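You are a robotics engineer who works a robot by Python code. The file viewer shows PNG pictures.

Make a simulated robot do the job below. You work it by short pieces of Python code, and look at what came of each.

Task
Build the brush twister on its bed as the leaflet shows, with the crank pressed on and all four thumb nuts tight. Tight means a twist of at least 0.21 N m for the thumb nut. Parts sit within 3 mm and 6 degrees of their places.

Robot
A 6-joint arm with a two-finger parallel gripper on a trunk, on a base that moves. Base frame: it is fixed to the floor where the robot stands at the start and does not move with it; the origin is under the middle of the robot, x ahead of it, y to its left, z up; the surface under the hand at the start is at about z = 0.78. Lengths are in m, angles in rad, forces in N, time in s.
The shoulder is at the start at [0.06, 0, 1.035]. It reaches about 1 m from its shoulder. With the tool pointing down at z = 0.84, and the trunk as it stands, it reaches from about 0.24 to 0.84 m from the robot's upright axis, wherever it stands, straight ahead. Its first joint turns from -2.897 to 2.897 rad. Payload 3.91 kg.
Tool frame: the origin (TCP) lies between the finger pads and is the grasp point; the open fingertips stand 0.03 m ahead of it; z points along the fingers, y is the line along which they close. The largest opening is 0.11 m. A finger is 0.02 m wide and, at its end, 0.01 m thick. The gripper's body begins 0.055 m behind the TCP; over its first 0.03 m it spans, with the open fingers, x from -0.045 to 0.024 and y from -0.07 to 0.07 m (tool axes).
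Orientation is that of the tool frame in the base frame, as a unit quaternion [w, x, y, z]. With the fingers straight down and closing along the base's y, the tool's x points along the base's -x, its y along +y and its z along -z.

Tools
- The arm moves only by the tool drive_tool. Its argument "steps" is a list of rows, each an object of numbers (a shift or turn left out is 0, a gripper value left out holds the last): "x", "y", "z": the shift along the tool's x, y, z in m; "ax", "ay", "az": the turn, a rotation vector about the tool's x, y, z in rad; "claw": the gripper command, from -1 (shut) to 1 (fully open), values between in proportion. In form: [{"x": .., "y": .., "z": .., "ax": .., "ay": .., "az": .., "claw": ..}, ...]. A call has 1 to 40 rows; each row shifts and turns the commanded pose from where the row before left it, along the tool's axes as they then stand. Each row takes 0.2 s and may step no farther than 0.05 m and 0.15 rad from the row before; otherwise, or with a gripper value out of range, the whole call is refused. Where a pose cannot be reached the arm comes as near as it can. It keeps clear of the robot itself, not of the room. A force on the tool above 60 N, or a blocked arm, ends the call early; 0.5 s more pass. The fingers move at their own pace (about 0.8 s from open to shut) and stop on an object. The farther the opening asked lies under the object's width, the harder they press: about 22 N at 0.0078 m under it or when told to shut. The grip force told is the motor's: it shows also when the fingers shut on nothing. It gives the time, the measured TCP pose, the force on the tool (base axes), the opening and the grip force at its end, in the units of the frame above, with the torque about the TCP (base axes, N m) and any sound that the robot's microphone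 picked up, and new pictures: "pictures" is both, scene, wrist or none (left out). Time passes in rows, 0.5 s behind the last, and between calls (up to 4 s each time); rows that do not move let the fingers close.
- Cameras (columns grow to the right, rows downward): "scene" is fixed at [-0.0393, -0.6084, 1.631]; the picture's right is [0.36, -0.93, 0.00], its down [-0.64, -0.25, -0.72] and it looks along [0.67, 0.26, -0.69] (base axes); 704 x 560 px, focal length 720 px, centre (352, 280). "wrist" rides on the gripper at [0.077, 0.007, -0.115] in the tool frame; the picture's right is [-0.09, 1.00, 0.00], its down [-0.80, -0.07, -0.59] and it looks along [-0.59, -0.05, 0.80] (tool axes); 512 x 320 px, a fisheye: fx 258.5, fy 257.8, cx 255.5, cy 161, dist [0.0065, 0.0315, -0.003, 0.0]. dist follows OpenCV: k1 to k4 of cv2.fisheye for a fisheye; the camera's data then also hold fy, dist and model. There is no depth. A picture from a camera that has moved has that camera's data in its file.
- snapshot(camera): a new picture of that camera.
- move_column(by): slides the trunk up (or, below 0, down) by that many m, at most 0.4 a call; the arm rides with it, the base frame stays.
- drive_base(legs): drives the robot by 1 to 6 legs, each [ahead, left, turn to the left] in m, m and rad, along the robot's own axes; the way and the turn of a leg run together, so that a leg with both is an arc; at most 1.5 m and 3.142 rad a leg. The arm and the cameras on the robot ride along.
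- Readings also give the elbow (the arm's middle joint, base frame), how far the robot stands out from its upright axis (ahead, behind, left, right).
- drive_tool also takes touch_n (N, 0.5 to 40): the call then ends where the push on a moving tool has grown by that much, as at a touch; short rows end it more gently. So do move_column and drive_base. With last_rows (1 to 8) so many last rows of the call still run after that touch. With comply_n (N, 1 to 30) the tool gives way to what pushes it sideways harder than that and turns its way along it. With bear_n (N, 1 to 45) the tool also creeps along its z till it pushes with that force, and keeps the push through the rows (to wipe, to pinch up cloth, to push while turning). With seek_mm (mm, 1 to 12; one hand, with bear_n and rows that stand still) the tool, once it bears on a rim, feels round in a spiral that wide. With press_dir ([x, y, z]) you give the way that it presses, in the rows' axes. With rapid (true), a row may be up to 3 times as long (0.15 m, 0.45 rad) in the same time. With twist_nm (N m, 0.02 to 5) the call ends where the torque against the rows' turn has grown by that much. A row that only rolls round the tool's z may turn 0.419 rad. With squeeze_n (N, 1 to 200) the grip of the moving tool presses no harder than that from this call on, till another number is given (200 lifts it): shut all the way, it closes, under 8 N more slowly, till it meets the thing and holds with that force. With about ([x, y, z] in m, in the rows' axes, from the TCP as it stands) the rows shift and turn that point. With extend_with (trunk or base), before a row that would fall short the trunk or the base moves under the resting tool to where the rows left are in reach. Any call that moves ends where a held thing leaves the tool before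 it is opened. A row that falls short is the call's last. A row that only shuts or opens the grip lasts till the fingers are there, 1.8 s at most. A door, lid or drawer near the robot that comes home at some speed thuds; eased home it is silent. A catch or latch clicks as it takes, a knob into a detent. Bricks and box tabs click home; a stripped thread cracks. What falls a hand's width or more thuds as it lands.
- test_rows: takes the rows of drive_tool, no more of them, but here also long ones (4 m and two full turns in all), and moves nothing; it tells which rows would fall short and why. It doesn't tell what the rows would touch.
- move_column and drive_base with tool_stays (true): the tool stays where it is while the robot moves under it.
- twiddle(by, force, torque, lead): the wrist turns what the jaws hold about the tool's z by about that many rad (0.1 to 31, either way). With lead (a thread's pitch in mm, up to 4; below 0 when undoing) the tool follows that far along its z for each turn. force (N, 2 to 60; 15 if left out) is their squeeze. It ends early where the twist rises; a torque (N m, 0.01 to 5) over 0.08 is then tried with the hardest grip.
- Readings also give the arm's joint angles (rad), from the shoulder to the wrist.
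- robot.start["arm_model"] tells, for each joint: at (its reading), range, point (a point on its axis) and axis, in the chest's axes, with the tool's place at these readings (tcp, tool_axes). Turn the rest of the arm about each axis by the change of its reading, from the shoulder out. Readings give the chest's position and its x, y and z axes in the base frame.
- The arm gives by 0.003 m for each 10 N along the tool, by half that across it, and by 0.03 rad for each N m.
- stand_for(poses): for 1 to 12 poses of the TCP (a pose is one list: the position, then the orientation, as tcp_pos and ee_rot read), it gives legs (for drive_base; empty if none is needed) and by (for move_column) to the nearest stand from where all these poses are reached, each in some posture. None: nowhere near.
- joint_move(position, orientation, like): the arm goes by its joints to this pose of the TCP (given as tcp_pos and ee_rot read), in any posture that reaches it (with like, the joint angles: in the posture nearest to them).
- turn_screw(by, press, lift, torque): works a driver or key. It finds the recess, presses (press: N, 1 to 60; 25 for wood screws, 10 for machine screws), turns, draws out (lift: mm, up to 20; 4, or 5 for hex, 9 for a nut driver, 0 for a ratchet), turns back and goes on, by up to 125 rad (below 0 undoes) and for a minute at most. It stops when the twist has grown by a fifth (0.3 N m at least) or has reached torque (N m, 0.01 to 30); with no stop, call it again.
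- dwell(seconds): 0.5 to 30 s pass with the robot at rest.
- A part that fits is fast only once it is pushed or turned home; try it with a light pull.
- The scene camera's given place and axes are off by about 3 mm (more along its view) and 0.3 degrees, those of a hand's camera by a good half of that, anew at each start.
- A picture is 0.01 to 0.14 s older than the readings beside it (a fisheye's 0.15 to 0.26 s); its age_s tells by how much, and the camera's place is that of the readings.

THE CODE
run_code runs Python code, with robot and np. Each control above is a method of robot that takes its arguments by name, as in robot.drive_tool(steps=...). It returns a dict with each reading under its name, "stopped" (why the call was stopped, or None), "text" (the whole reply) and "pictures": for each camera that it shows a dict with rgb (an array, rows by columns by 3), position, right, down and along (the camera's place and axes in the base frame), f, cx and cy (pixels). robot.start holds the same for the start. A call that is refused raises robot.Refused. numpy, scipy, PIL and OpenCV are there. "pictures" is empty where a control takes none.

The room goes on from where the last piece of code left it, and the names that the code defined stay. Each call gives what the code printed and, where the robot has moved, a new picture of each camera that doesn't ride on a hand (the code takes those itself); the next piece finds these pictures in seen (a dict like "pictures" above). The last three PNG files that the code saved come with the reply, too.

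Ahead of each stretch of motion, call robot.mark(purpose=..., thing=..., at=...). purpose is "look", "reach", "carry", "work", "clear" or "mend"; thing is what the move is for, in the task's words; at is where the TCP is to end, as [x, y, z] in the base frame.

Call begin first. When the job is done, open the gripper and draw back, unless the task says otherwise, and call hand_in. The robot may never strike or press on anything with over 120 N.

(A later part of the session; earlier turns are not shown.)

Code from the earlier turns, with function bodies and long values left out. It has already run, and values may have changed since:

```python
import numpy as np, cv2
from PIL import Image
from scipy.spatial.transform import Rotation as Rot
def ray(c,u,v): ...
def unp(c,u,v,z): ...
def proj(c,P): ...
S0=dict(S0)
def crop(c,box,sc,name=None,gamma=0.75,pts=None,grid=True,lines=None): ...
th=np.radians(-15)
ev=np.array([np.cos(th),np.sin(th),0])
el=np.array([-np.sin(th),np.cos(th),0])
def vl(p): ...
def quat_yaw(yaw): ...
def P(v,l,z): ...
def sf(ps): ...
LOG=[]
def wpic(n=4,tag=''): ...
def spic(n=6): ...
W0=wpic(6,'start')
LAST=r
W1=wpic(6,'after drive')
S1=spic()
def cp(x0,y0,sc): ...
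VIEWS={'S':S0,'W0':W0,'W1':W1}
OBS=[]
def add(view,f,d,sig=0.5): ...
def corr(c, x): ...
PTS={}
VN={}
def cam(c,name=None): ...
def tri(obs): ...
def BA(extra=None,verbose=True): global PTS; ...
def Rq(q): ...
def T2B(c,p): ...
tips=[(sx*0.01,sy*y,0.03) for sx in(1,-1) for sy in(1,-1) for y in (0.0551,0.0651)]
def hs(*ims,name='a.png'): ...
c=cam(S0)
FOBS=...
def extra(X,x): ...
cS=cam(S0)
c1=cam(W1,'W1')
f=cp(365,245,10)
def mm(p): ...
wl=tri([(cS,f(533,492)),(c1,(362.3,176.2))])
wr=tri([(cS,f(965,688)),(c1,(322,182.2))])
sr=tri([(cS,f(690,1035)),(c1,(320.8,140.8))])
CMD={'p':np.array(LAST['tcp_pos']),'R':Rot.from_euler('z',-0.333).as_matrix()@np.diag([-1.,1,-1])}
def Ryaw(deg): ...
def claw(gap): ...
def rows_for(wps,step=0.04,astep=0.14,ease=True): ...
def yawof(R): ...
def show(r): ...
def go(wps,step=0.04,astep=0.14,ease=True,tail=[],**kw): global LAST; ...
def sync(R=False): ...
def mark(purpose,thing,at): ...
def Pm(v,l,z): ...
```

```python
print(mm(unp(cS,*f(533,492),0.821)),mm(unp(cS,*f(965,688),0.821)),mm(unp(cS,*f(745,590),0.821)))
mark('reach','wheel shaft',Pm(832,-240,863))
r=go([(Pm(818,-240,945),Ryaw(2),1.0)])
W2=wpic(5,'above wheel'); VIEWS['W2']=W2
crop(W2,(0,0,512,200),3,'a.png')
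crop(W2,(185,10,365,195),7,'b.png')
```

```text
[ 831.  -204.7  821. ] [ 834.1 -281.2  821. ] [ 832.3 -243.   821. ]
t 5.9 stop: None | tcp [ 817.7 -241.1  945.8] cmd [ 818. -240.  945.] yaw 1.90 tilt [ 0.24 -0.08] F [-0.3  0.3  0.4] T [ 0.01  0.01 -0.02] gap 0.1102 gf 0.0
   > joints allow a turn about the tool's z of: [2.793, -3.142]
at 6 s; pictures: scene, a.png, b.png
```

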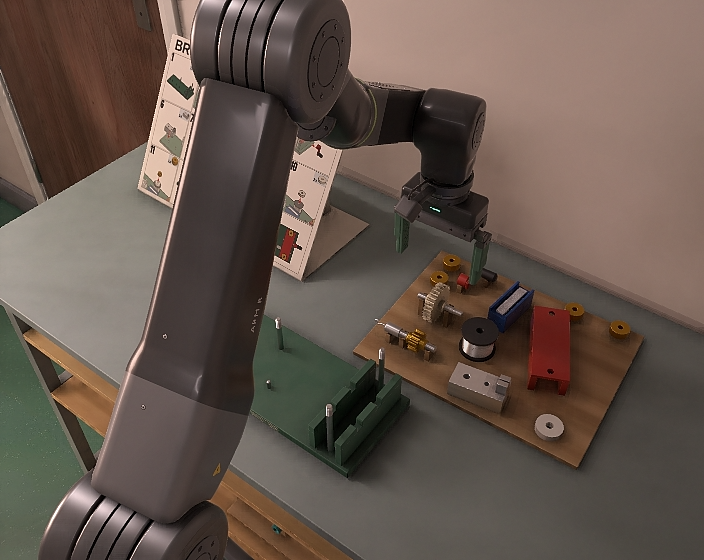

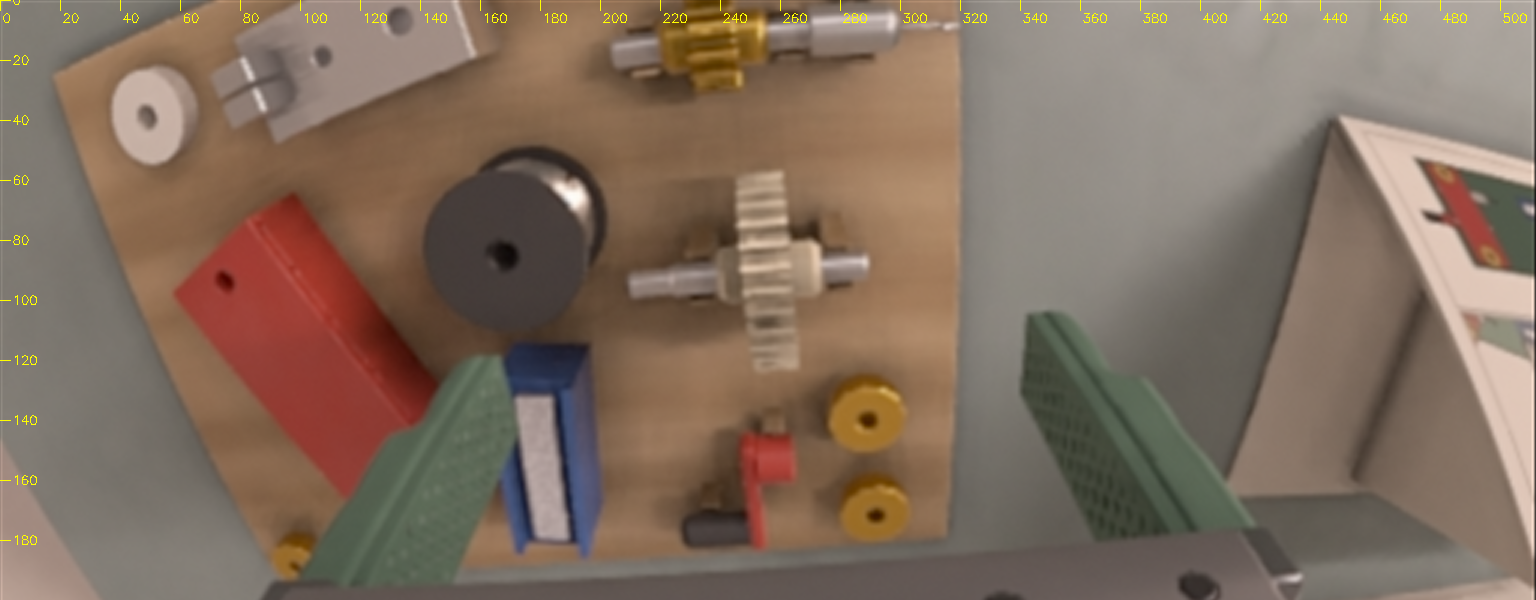

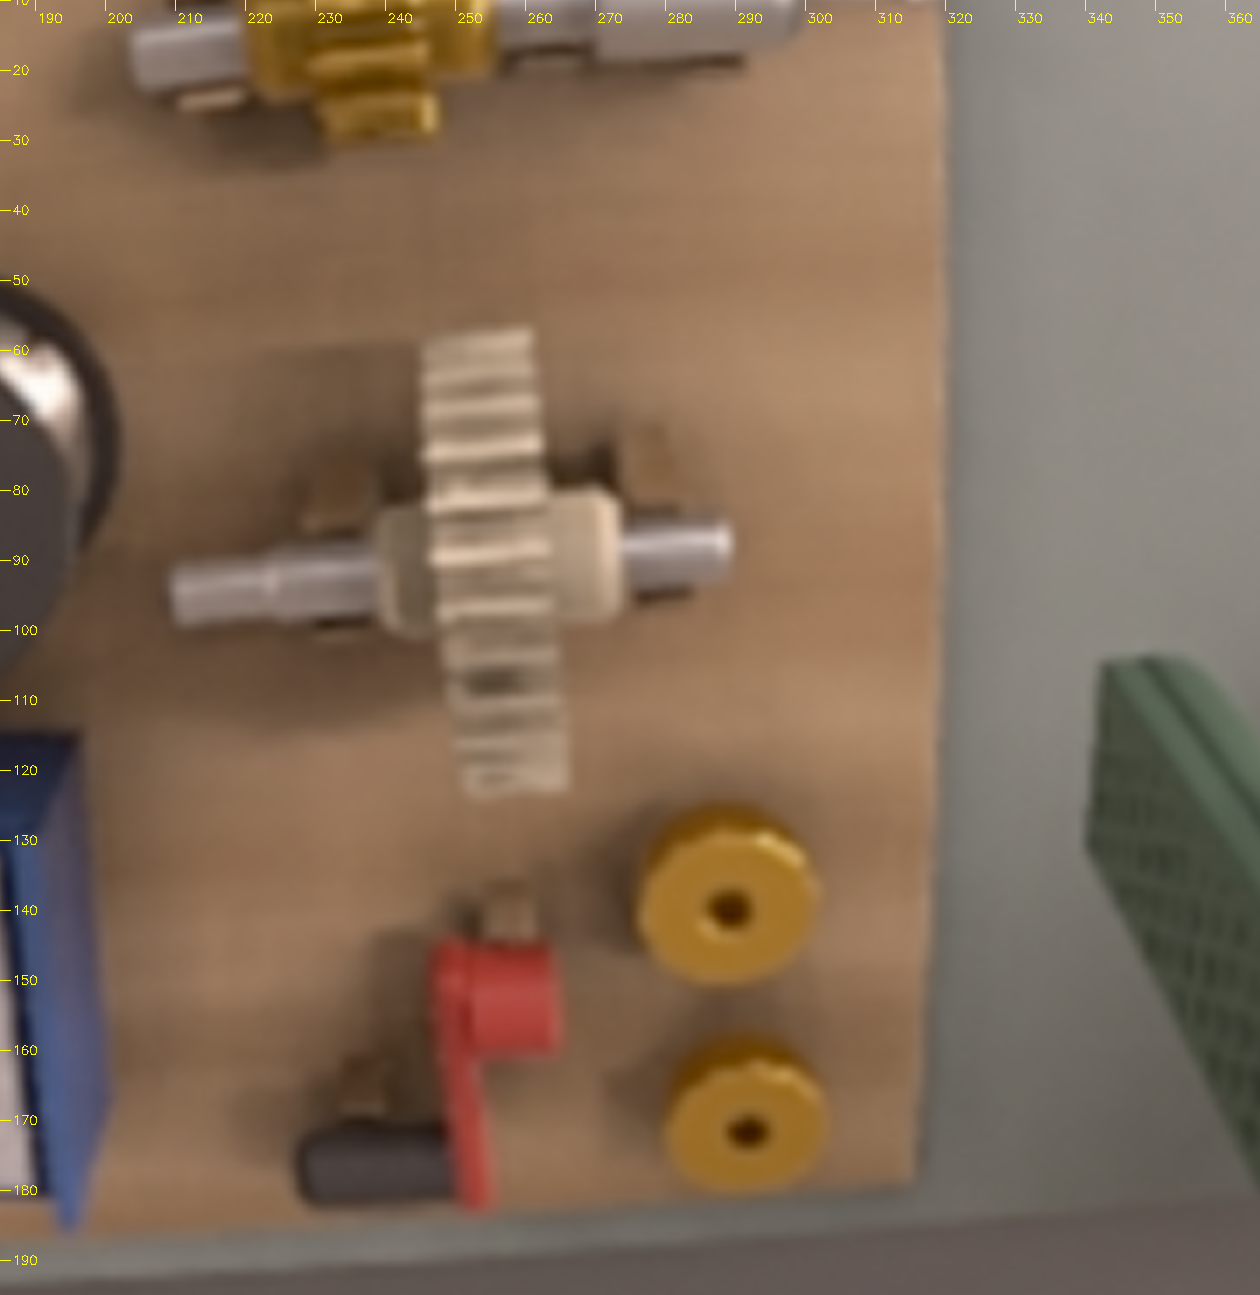

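```python
S2=spic()
crop(W2,(10,0,220,195),7,'a.png',gamma=0.85)
crop(cS,(475,272,545,342),14,'b.png',gamma=0.6)
c=cam(S2); crop(c,(385,235,500,295),12,'c.png',pts=T2B(c,tips))
```

```text
at 6 s; pictures: a.png, b.png, c.png
```

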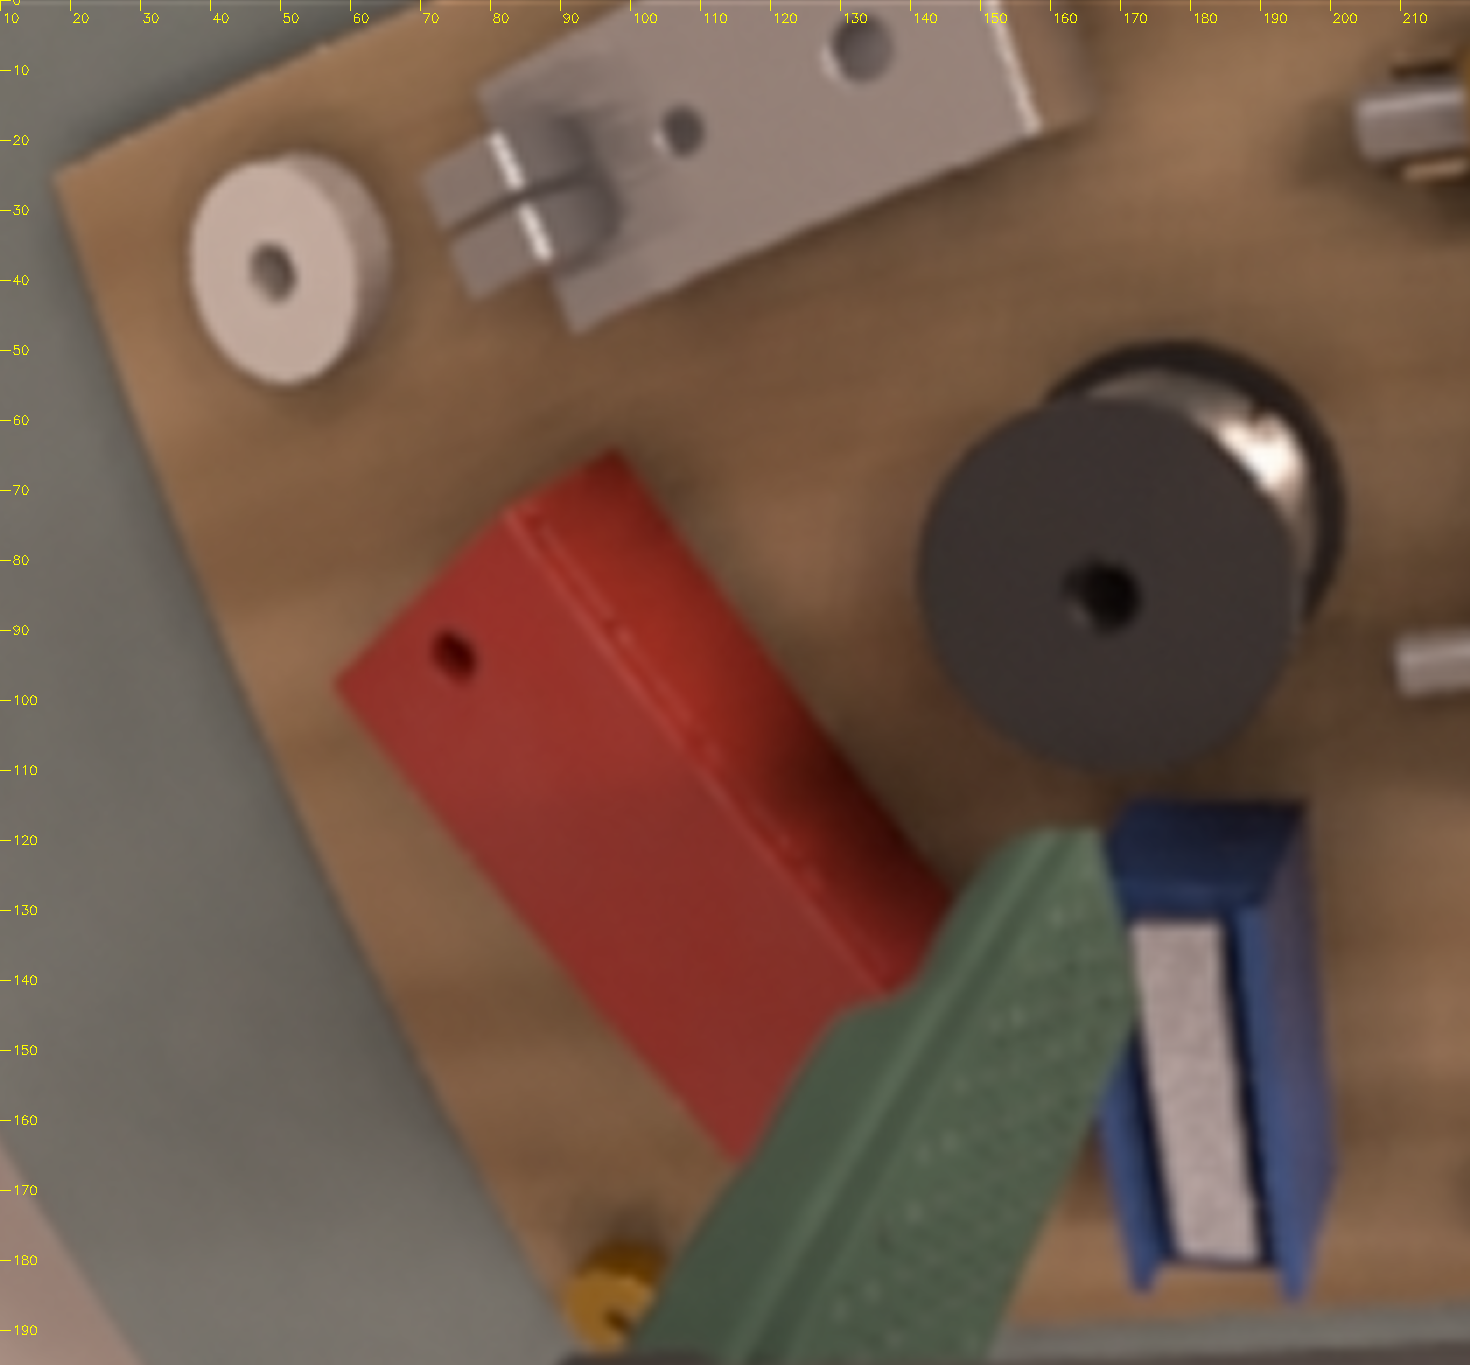

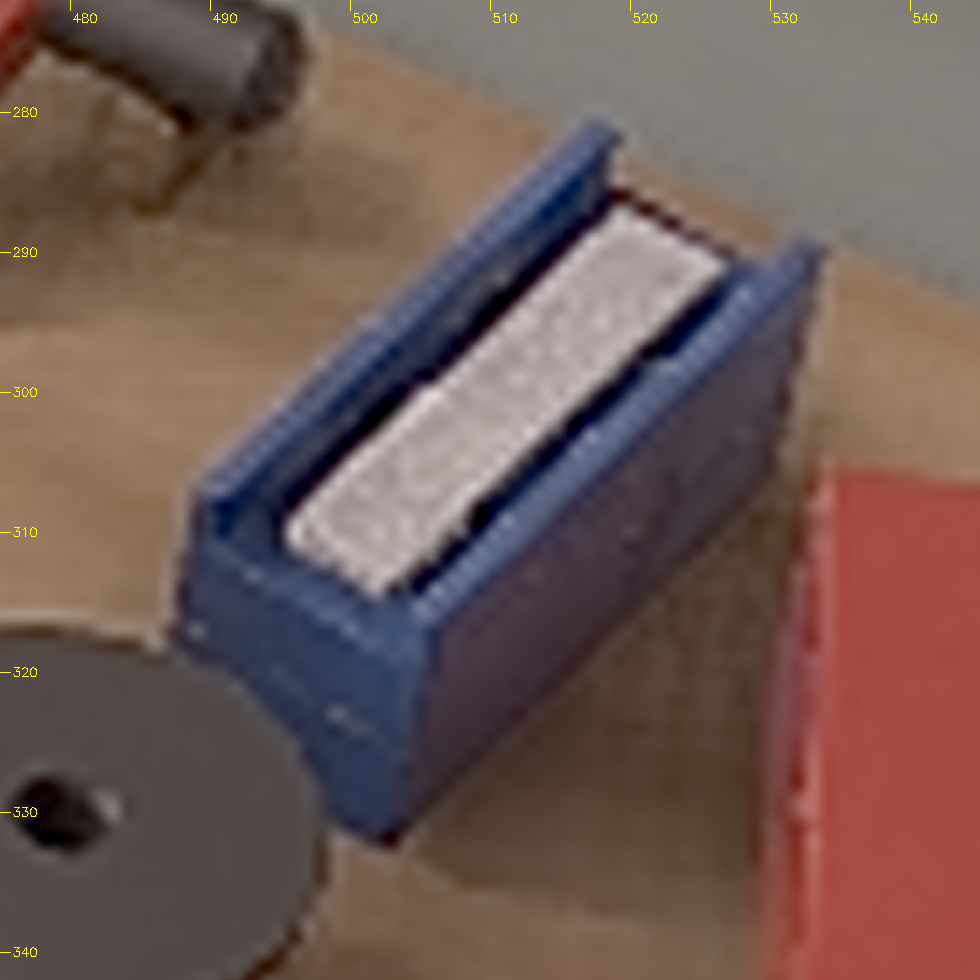

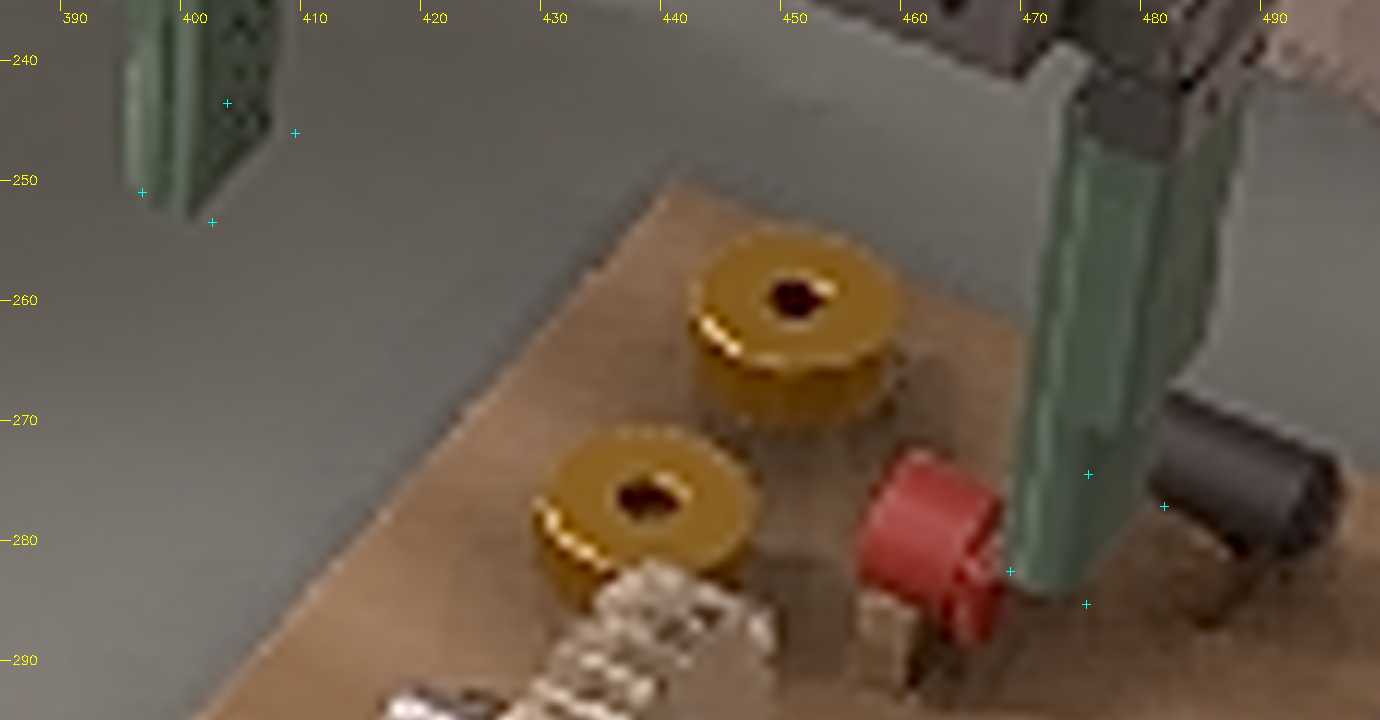

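```python
add('W2',cp(10,0,7),dict(washer=(273,272),tbig=(859,47),tsm=(679,131),tBL=(1038,131),tFR=(476,90),tBR=(576,336),spool=(1103,594),covN=(453,656),covNR=(331,683),covNL=(505,514),covFR=(738,1165),trayFR=(52,178),
   wNL=(1221,921),wNR=(1130,921),wFL=(1259,1259),wFR=(1178,1255),nut3=(618,1318)))
add('W2',cp(185,10,7),dict(nut2=(729,909),nut1=(748,1131),trayBL=(917,1181),whR=(170,596),whL=(733,549),spR=(131,60)))
add('S',cp(475,272,14),dict(wNL=(282,535),wNR=(376,598),wFL=(622,203),wFR=(727,262)))
add('S',cp(365,245,10),dict(nut1=(864,149),nut2=(740,315),trayBL=(763,52)))
add('S',cp(365,245,10),dict(whR=(965,688),whL=(528,492),spR=(690,1035)),0.8)
add('S',cp(440,275,7),dict(covNL=(637,696),covNR=(905,737),covFR=(907,248)))
add('S',cp(340,230,4.5),dict(trayFR=(1066,1066)),0.8)
add('W1',cp(160,85,7),dict(whR=(1131,681),spR=(1123,391),covNR=(357,708)),0.7)
FOBS+=[(S2,(1,1),(401.0,253.3),0.5),(S2,(-1,1),(407.7,246),0.5),(S2,(1,-1),(468.7,283),0.8)]
_extra0=extra
def extra2(X,x):
    e=_extra0(X,x)
    for keys,s in [(['wNL','wNR','wFL','wFR'],1e-4),(['covN','covNL','covNR','covFR'],1e-4),(['trayFL','trayFR','trayBL'],1e-4),(['whL','whR'],3e-4)]:
        v=np.array([X[k][2] for k in keys if k in X]); e.extend((v-v.mean())/s)
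    return e
BA(extra2); print(extra.g,extra.r.round(1),{k:(v*1e3).round(1) for k,v in VN.items()})
```

```text
S [-1.72  2.15  4.12 -1.56  2.32  2.43] +- [1.6 1.6 1.  1.7 1.6 0.9]
W [ 2.04 -0.22  2.41 -1.43 -0.04  2.42] +- [0.3 0.4 0.8 1.9 1.5 1.2]
rms 1.1797984000440775
bad [('S', 'nut3', array([ 3.1, -0.2])), ('W2', 'nut3', array([ 1.5, -3.7])), ('W2', 'nut1', array([-1.2, -0. ])), ('S', 'nut1', array([-5.3, -6.6])), ('S', 'nut2', array([-3.5, -9.6])), ('S', 'spR', array([1.5, 0.1])), ('S', 'covFR', array([-0.3, 11.8]))]
washer [ 743.4 -475.3  797.9] [0.9 0.8 1.3]
tbig [ 736.  -347.5  818.4] [0.8 0.5 1. ]
tsm [ 741.  -376.8  818.4] [0.8 0.6 1. ]
tBL [ 752.1 -324.4  818.4] [0.8 0.5 1. ]
tFL [ 712.7 -330.9  818.4] [1.  0.6 1. ]
tFR [ 726.7 -408.8  818.4] [0.8 0.6 1. ]
spool [ 815.1 -323.5  829. ] [1.  0.6 1.3]
covN [ 810.3 -440.6  823.2] [0.9 0.7 1.1]
covF [ 916.4 -393.8  823.2] [1.5 1.  1.1]
nut3 [ 913.1 -429.8  858.2] [3.5 3.8 2.5]
R0R [ 526.1 -281.2  841.8] [0.9 0.7 1. ]
R1L [ 559.8 -271.4  841.8] [0.8 0.6 1. ]
R1R [ 559.8 -281.5  841.8] [0.8 0.6 1. ]
R2L [ 572.1 -271.4  841.8] [0.8 0.6 1. ]
R2R [ 572.1 -281.7  841.8] [0.8 0.6 1. ]
R3L [ 605.1 -272.1  841.8] [0.8 0.6 1. ]
R3R [ 604.9 -282.4  841.8] [0.8 0.6 1. ]
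R4L [ 616.9 -272.1  841.8] [0.9 0.6 1. ]
R4R [ 616.7 -282.1  841.8] [0.9 0.6 1. ]
R5L [ 665.4 -272.8  841.8] [1.  0.6 1. ]
R5R [ 665.  -282.3  841.8] [0.9 0.6 1. ]
L0R [ 526.3 -237.3  841.8] [0.9 0.7 1. ]
L2R [ 573.  -238.   841.8] [0.8 0.6 1. ]
L3L [ 605.5 -228.8  841.8] [0.9 0.6 1. ]
L3R [ 605.5 -238.4  841.8] [0.8 0.6 1. ]
L4L [ 617.4 -229.   841.8] [0.9 0.6 1. ]
L4R [ 617.4 -238.5  841.8] [0.9 0.6 1. ]
L5L [ 665.6 -229.2  841.8] [1.  0.6 1. ]
L5R [ 665.6 -238.5  841.8] [1.  0.6 1. ]
trayFL [ 699.3 -173.5  787.3] [1.3 0.8 1.5]
bedFR [ 522.5 -293.9  793.7] [0.9 0.7 1.2]
bedBR [ 670.1 -296.2  793.7] [1.  0.7 1.2]
sF [ 537.8 -254.4  891.1] [0.9 0.7 1.2]
sB [ 653.5 -255.1  891.2] [0.9 0.6 1.2]
bedFL [524.5  53.8 793.7] [1.2 0.9 1.2]
bedBL [673.4  52.6 793.7] [1.3 1.  1.2]
sL [568.6  29.2 840.2] [1.5 0.9 2. ]
sS [634.5 -85.7 859.4] [2.2 2.2 3.2]
p1 [ 5.687e+02 -3.000e-01  8.073e+02] [1.  0.9 1.3]
p2 [567.9 -69.9 807.1] [1.1 1.2 1.6]
p3 [ 568.  -119.9  807.2] [0.9 0.7 1.3]
covNR [ 810.5 -469.4  823.2] [1.  0.8 1.1]
covNL [ 789.1 -421.2  823.2] [0.9 0.7 1.1]
covFR [ 914.7 -423.8  823.2] [1.3 0.9 1.1]
trayFR [ 712.3 -532.1  787.3] [1.  1.1 1.5]
wNL [ 871.9 -319.8  822.5] [1.2 0.8 1.3]
wNR [ 870.1 -333.8  822.5] [1.1 0.8 1.3]
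wFL [ 940.2 -327.6  822.5] [1.4 0.8 1.3]
wFR [ 938.4 -342.1  822.5] [1.4 0.9 1.3]
nut2 [ 866.9 -212.8  858.1] [1.8 0.9 2.5]
nut1 [ 904.4 -209.7  858.1] [2.3 1.1 2.5]
trayBL [ 978.2 -163.8  787.3] [1.9 0.8 1.5]
whR [ 830.9 -284.7  826.7] [1.2 0.7 1.8]
whL [ 828.8 -207.9  826.7] [1.2 0.6 1.9]
spR [ 758.5 -283.   812.2] [0.9 0.6 1.8]
0.6667759086303072 [-0.1 -0.2  0.1  0.6  0.9 -0.6  0.3  0.3  0.3  0.1 -0.3  0.2  0.6 -0.2
  0.   0.1 -0.2  0.6 -0.5 -0.3  1.4  0.4  1.3  0.7  0.2 -0.2  0.2] {'W0': array([ 0. ,  0.2,  0. , -0.1,  0.1, -0.2]), 'W1': array([-0.9,  0.7,  0.2, -0.4, -0.5,  0.3]), 'W2': array([-0.1, -1. ,  0.2,  0.4,  0.1,  0. ])}
at 6 s; pictures: none, as the robot has not moved
```

```python
OBS[:]=[o for o in OBS if not(o[0]=='W2' and o[1] in('nut3','covFR')) and not (o[0]=='S' and o[1]=='spR')]
BA(extra2); print(extra.g,extra.r.round(1),{k:(v*1e3).round(1) for k,v in VN.items()})
def cyl_lines(c,A,B,rad):
    A=np.asarray(A);B=np.asarray(B);ax=(B-A)/np.linalg.norm(B-A)
    u=np.cross(ax,[0,0,1.]); u=u/np.linalg.norm(u) if np.linalg.norm(u)>1e-3 else ev; w_=np.cross(ax,u)
    t=np.linspace(0,2*np.pi,49)[:,None]; ring=rad*(np.cos(t)*u+np.sin(t)*w_)
    n=np.cross(ax,(A+B)/2-c['position']);n/=np.linalg.norm(n)
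    return [A+ring,B+ring,np.linspace(A,B,5)+rad*n,np.linspace(A,B,5)-rad*n]
c2=cam(W2,'W2'); cS=cam(S0)
A,B=PTS['whL'],PTS['whR']; ax=(B-A)/np.linalg.norm(B-A)
f=cp(185,10,7)
for q in [(733,549),(622,552),(550,556),(432,572),(377,576),(268,586),(170,596)]: print(mm(unp(c2,*f(*q),A[2])))
```

```text
S [-2.82  1.4   3.56 -2.43  3.57  2.5 ] +- [1.6 1.6 1.  1.6 1.6 0.9]
W [ 2.16 -0.08  1.97 -1.08 -0.48  2.21] +- [0.3 0.4 0.8 1.9 1.5 1.2]
rms 0.2248215706367283
bad []
washer [ 743.4 -475.8  797.9] [0.9 0.7 1.3]
tbig [ 735.9 -347.8  818.2] [0.8 0.5 1. ]
tsm [ 741.  -377.2  818.2] [0.8 0.6 1. ]
tBL [ 752.1 -324.6  818.2] [0.8 0.5 1. ]
tFL [ 712.7 -331.2  818.2] [0.9 0.6 1. ]
tFR [ 726.6 -409.2  818.2] [0.8 0.6 1. ]
spool [ 815.6 -323.8  828.4] [0.9 0.6 1.3]
covN [ 810.6 -441.2  822.9] [0.9 0.7 1.1]
covF [ 916.7 -394.4  822.9] [1.4 0.9 1.1]
R0R [ 525.8 -281.4  841.9] [0.9 0.7 1. ]
R1L [ 559.5 -271.7  841.9] [0.8 0.6 1. ]
R1R [ 559.5 -281.7  841.9] [0.8 0.6 1. ]
R2L [ 571.9 -271.6  841.9] [0.8 0.6 1. ]
R2R [ 571.9 -282.   841.9] [0.8 0.6 1. ]
R3L [ 604.9 -272.4  841.9] [0.8 0.6 1. ]
R3R [ 604.6 -282.7  841.9] [0.8 0.6 1. ]
R4L [ 616.7 -272.4  841.9] [0.9 0.6 1. ]
R4R [ 616.4 -282.4  841.9] [0.9 0.6 1. ]
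R5L [ 665.1 -273.1  841.9] [1.  0.6 1. ]
R5R [ 664.8 -282.6  841.9] [0.9 0.6 1. ]
L0R [ 526.1 -237.5  841.9] [0.9 0.7 1. ]
L2R [ 572.7 -238.3  841.9] [0.8 0.6 1. ]
L3L [ 605.2 -229.1  841.9] [0.9 0.6 1. ]
L3R [ 605.2 -238.7  841.9] [0.8 0.6 1. ]
L4L [ 617.1 -229.3  841.9] [0.9 0.6 1. ]
L4R [ 617.2 -238.8  841.9] [0.9 0.6 1. ]
L5L [ 665.4 -229.5  841.9] [1.  0.6 1. ]
L5R [ 665.4 -238.8  841.9] [1.  0.6 1. ]
trayFL [ 699.2 -173.8  787.3] [1.3 0.8 1.5]
bedFR [ 522.3 -294.1  793.6] [0.9 0.7 1.2]
bedBR [ 670.  -296.5  793.6] [1.  0.7 1.2]
sF [ 537.6 -254.6  891.3] [0.9 0.7 1.1]
sB [ 653.3 -255.4  891.3] [0.9 0.6 1.2]
bedFL [524.4  53.6 793.6] [1.2 1.  1.2]
bedBL [673.3  52.4 793.6] [1.3 1.  1.2]
sL [568.7  29.2 839.9] [1.5 0.9 2. ]
sS [634.2 -86.2 859.7] [2.2 2.2 3.2]
p1 [ 5.685e+02 -4.000e-01  8.073e+02] [1.  0.9 1.3]
p2 [567.7 -70.2 807.2] [1.1 1.2 1.6]
p3 [ 567.8 -120.1  807.2] [0.9 0.7 1.3]
covNR [ 810.7 -470.   822.9] [0.9 0.8 1.1]
covNL [ 789.3 -421.8  822.8] [0.9 0.7 1.1]
trayFR [ 712.1 -532.8  787.3] [1.  1.  1.5]
wNL [ 872.8 -320.   821.6] [1.1 0.7 1.3]
wNR [ 871.  -334.1  821.6] [1.1 0.8 1.3]
wFL [ 941.5 -327.9  821.6] [1.4 0.8 1.3]
wFR [ 939.8 -342.4  821.6] [1.3 0.8 1.3]
nut2 [ 898.8 -205.4  808.4] [2.2 0.7 2.7]
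nut1 [ 946.  -201.2  808.4] [2.7 0.7 2.7]
trayBL [ 978.7 -163.6  787.3] [1.9 0.8 1.5]
whR [ 831.7 -284.7  825.5] [1.1 0.7 1.8]
whL [ 829.6 -207.2  825.5] [1.2 0.6 1.9]
spR [ 758.9 -283.3  810.5] [0.9 0.7 2.4]
0.7623359909204913 [ 0.  -0.2  0.2  0.4  0.5 -0.6  0.1  0.2  0.2  0.  -0.4  0.1  0.8 -0.2
 -0.   0.  -0.3  0.5 -0.4 -0.3  0.9  0.1  0.8  0.5  0.1 -0.3  0.3] {'W0': array([ 0.1,  0.1,  0.1, -0. ,  0.2, -0.1]), 'W1': array([-1.2,  0.7,  0.3, -0.4, -0.7,  0.3]), 'W2': array([ 0.3, -0.5, -0.2,  0.3,  0.1, -0. ])}
[ 829.7 -207.3  825.5]
[ 829.6 -222.5  825.5]
[ 829.7 -232.3  825.5]
[ 831.1 -248.4  825.5]
[ 831.2 -256.   825.5]
[ 831.5 -271.1  825.5]
[ 831.8 -285.   825.5]
at 6 s; pictures: none, as the robot has not moved
```

```python
r=go([(Pm(830.5,-239.2,895),Ryaw(2),claw(0.04)),(Pm(830.5,-239.2,869.5),None,None)],step=0.025)
W3=wpic(5,'at wheel'); VIEWS['W3']=W3; W3['gap']=r['finger_gap']
c=cam(W3); S3=spic()
hs(crop(c,(150,10,360,195),5,lines=cyl_lines(c,A,B,0.005)),crop(cam(S3),(405,260,475,330),9))
crop(c,(170,40,340,180),9,'b.png')
```

```text
t 7.4 stop: None | tcp [ 830.1 -240.1  869.8] cmd [ 830.5 -239.2  869.5] yaw 2.03 tilt [-0.08 -0.24] F [ 0.3 -0.1 -0.1] T [ 0.01 -0.06 -0.04] gap 0.0405 gf 0.0
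   > joints allow a turn about the tool's z of: [2.793, -3.142]
at 7 s; pictures: scene, a.png, b.png
```

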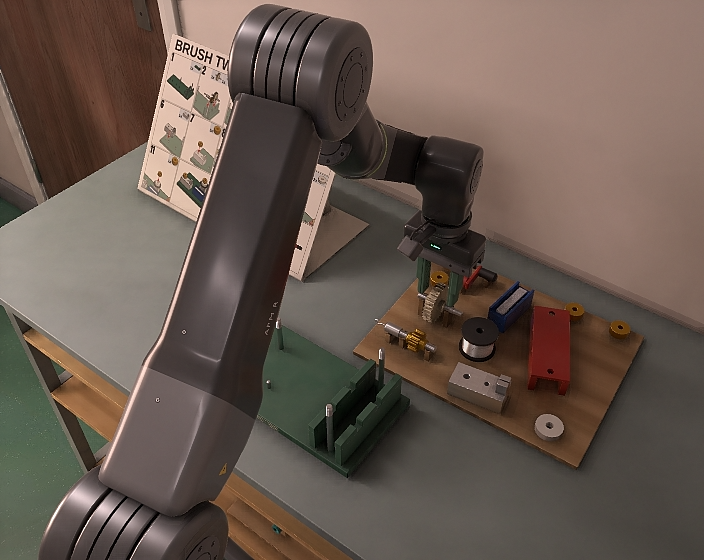

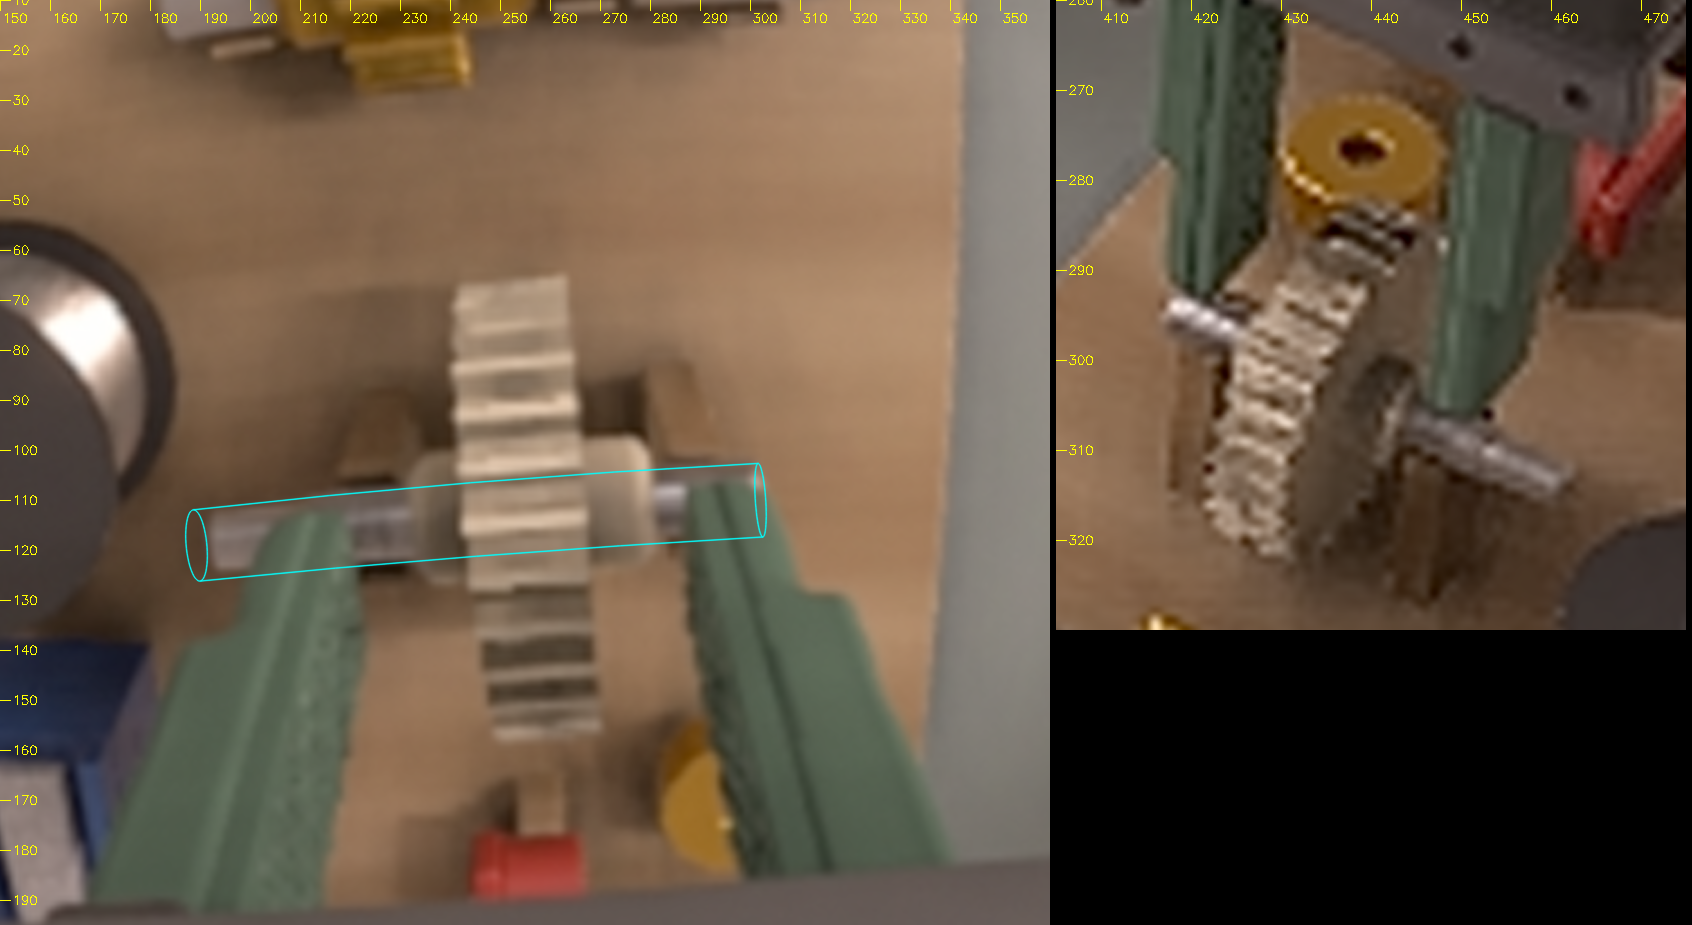

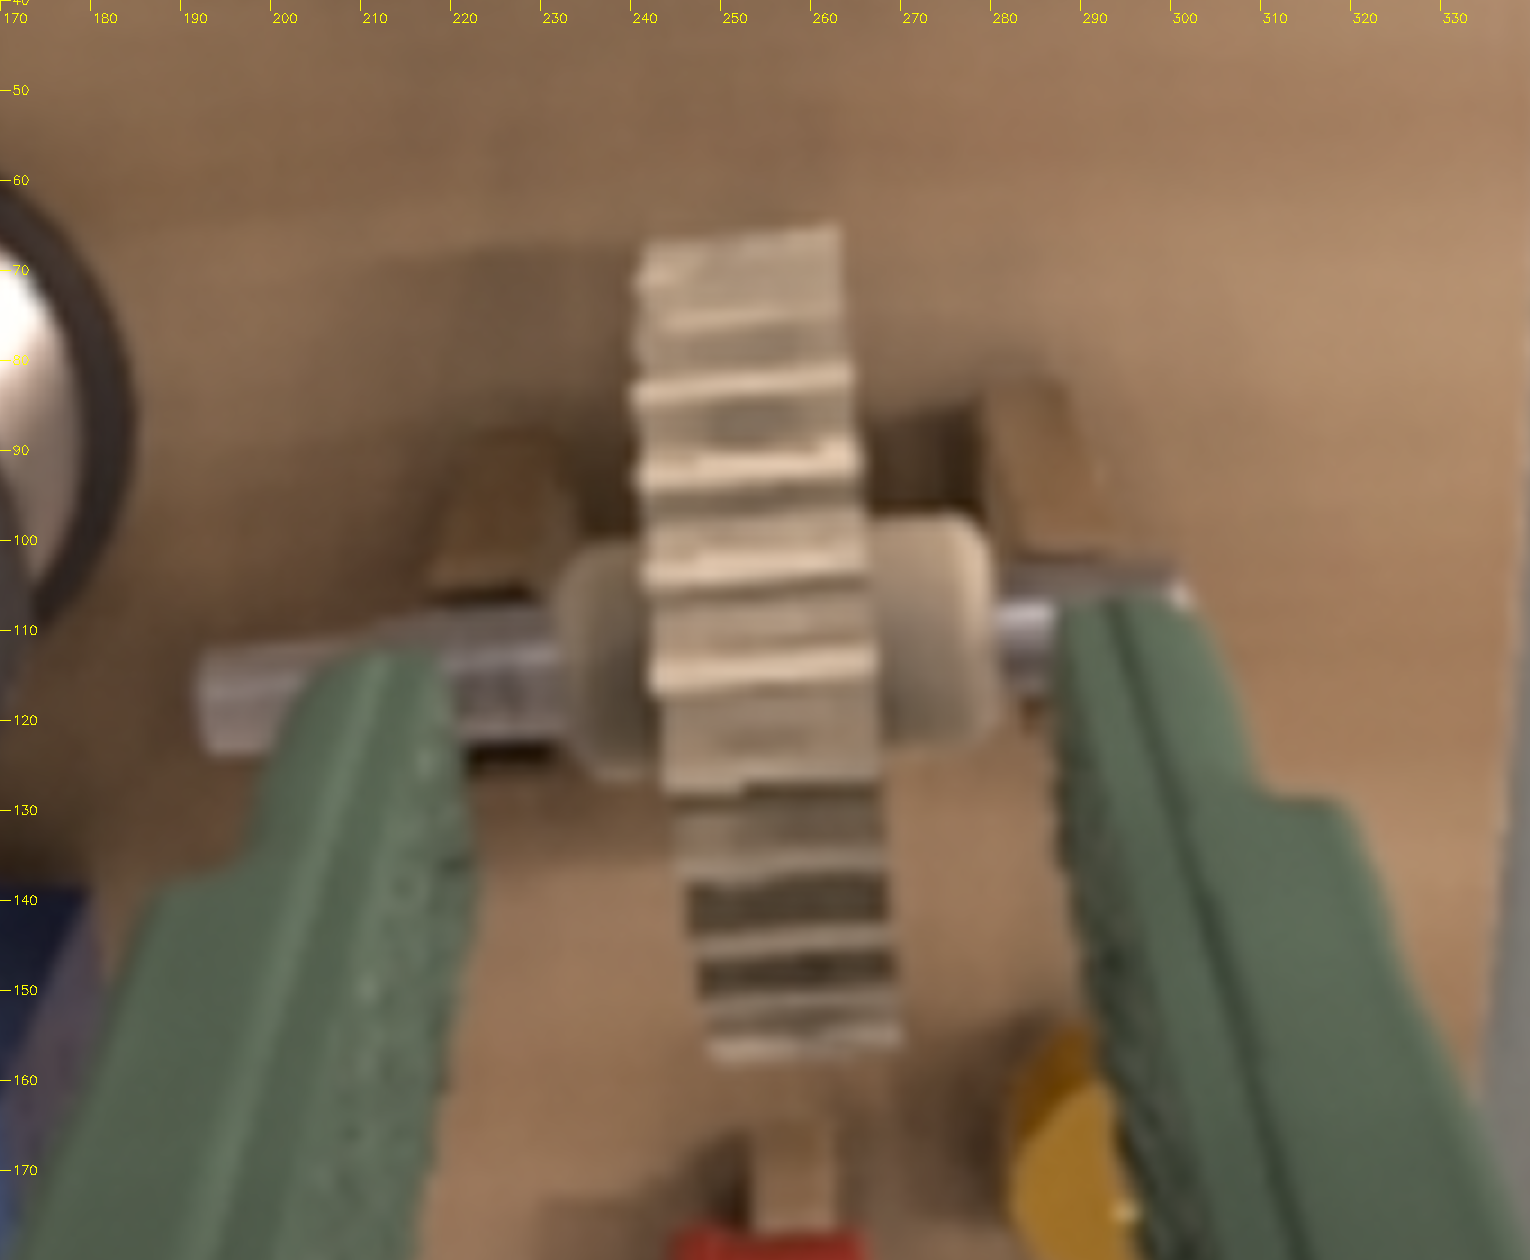

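```python
def grip(cl=-1.0,**kw):
    global LAST
    r=robot.drive_tool(steps=[{'claw':cl}],**kw); LAST=r; show(r); return r
r=grip()
W4=wpic(5,'wheel gripped'); c=cam(W4)
crop(c,(170,40,340,180),9,'b.png')
```

```text
t 8.4 stop: None | tcp [ 830.3 -240.4  870.1] cmd [ 830.5 -239.2  869.5] yaw 2.03 tilt [-0.08 -0.24] F [-0.1 -0.2  0.8] T [-0.04 -0.    0.02] gap 0.0134 gf 22.2
   > mean force: [0.13, 0.06, -0.04]
   > joints allow a turn about the tool's z of: [2.793, -3.142]
at 8 s; pictures: scene, b.png
```

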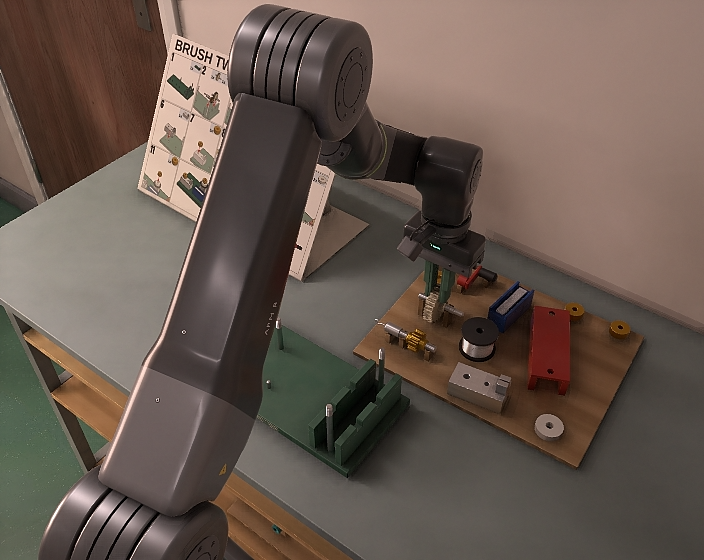

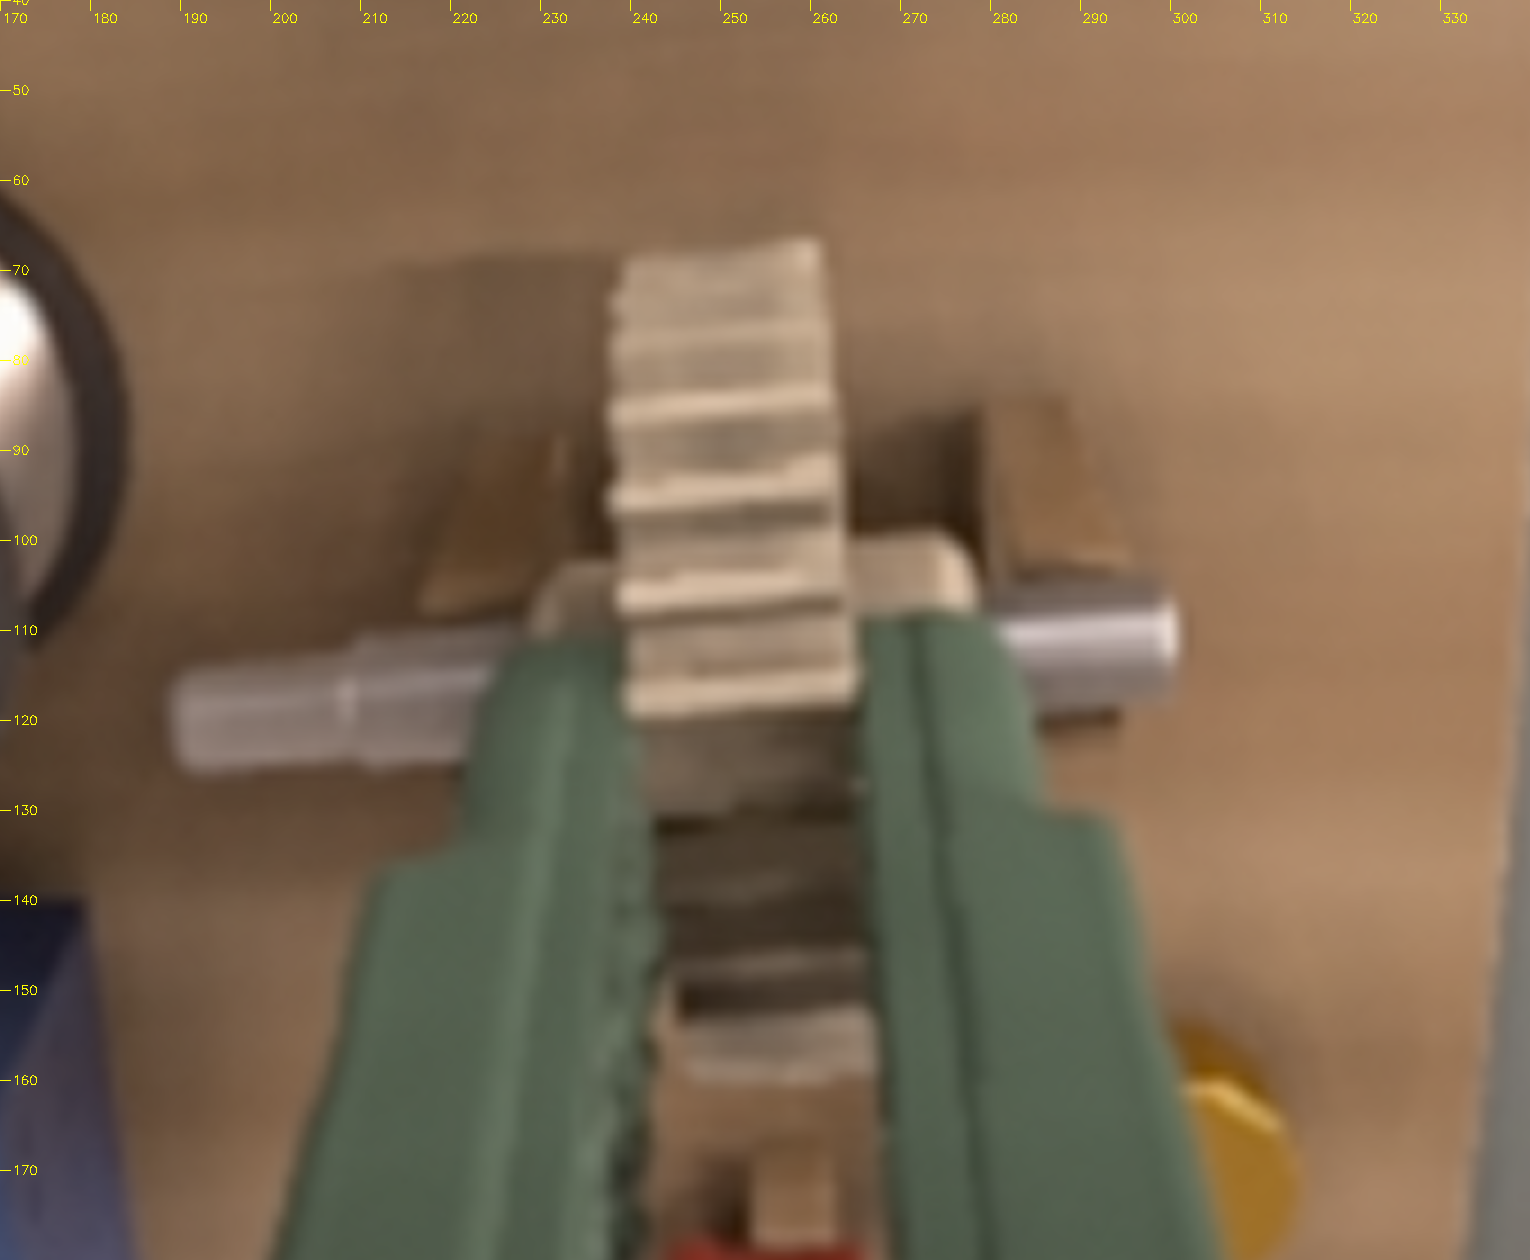

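```python
S4=spic(); VIEWS.pop('W3'); VIEWS['W4']=W4
STILL=[{'x':0.0}]*2
mark('carry','wheel shaft',Pm(610.7,-255.5,882))
r=go([(Pm(830.5,-239.2,897),None,None),(Pm(815,-240,935),None,None),(Pm(780,-243,970),Ryaw(1.2),None),(Pm(735,-246,985),Ryaw(0.5),None),(Pm(645,-253,985),Ryaw(-0.42),None),(Pm(617,-254.5,972),None,None),(Pm(611,-254.5,945),None,None),(Pm(611,-254.5,904),None,None)],step=0.046,tail=STILL)
W5=wpic(5,'wheel above notch'); VIEWS['W5']=W5; S5=spic()
c=cam(W5)
crop(c,(0,0,512,200),3,'a.png')
crop(c,(170,10,340,180),8,'b.png',pts=[PTS[k] for k in PTS if k[0] in 'RL' or k=='sB'])
crop(cam(S5),(310,340,420,450),10,'c.png')
```

```text
t 11.3 stop: None | tcp [ 610.8 -255.8  905.2] cmd [ 611.  -254.5  904. ] yaw -0.40 tilt [ 0.01 -0.11] F [-0.4  0.2 -1.1] T [ 0.02 -0.03 -0.01] gap 0.0134 gf 21.2
   > mean force: [-0.26, 0.29, -1.79]
   > joints allow a turn about the tool's z of: [2.618, -3.142]
at 11 s; pictures: scene, a.png, b.png, c.png
```

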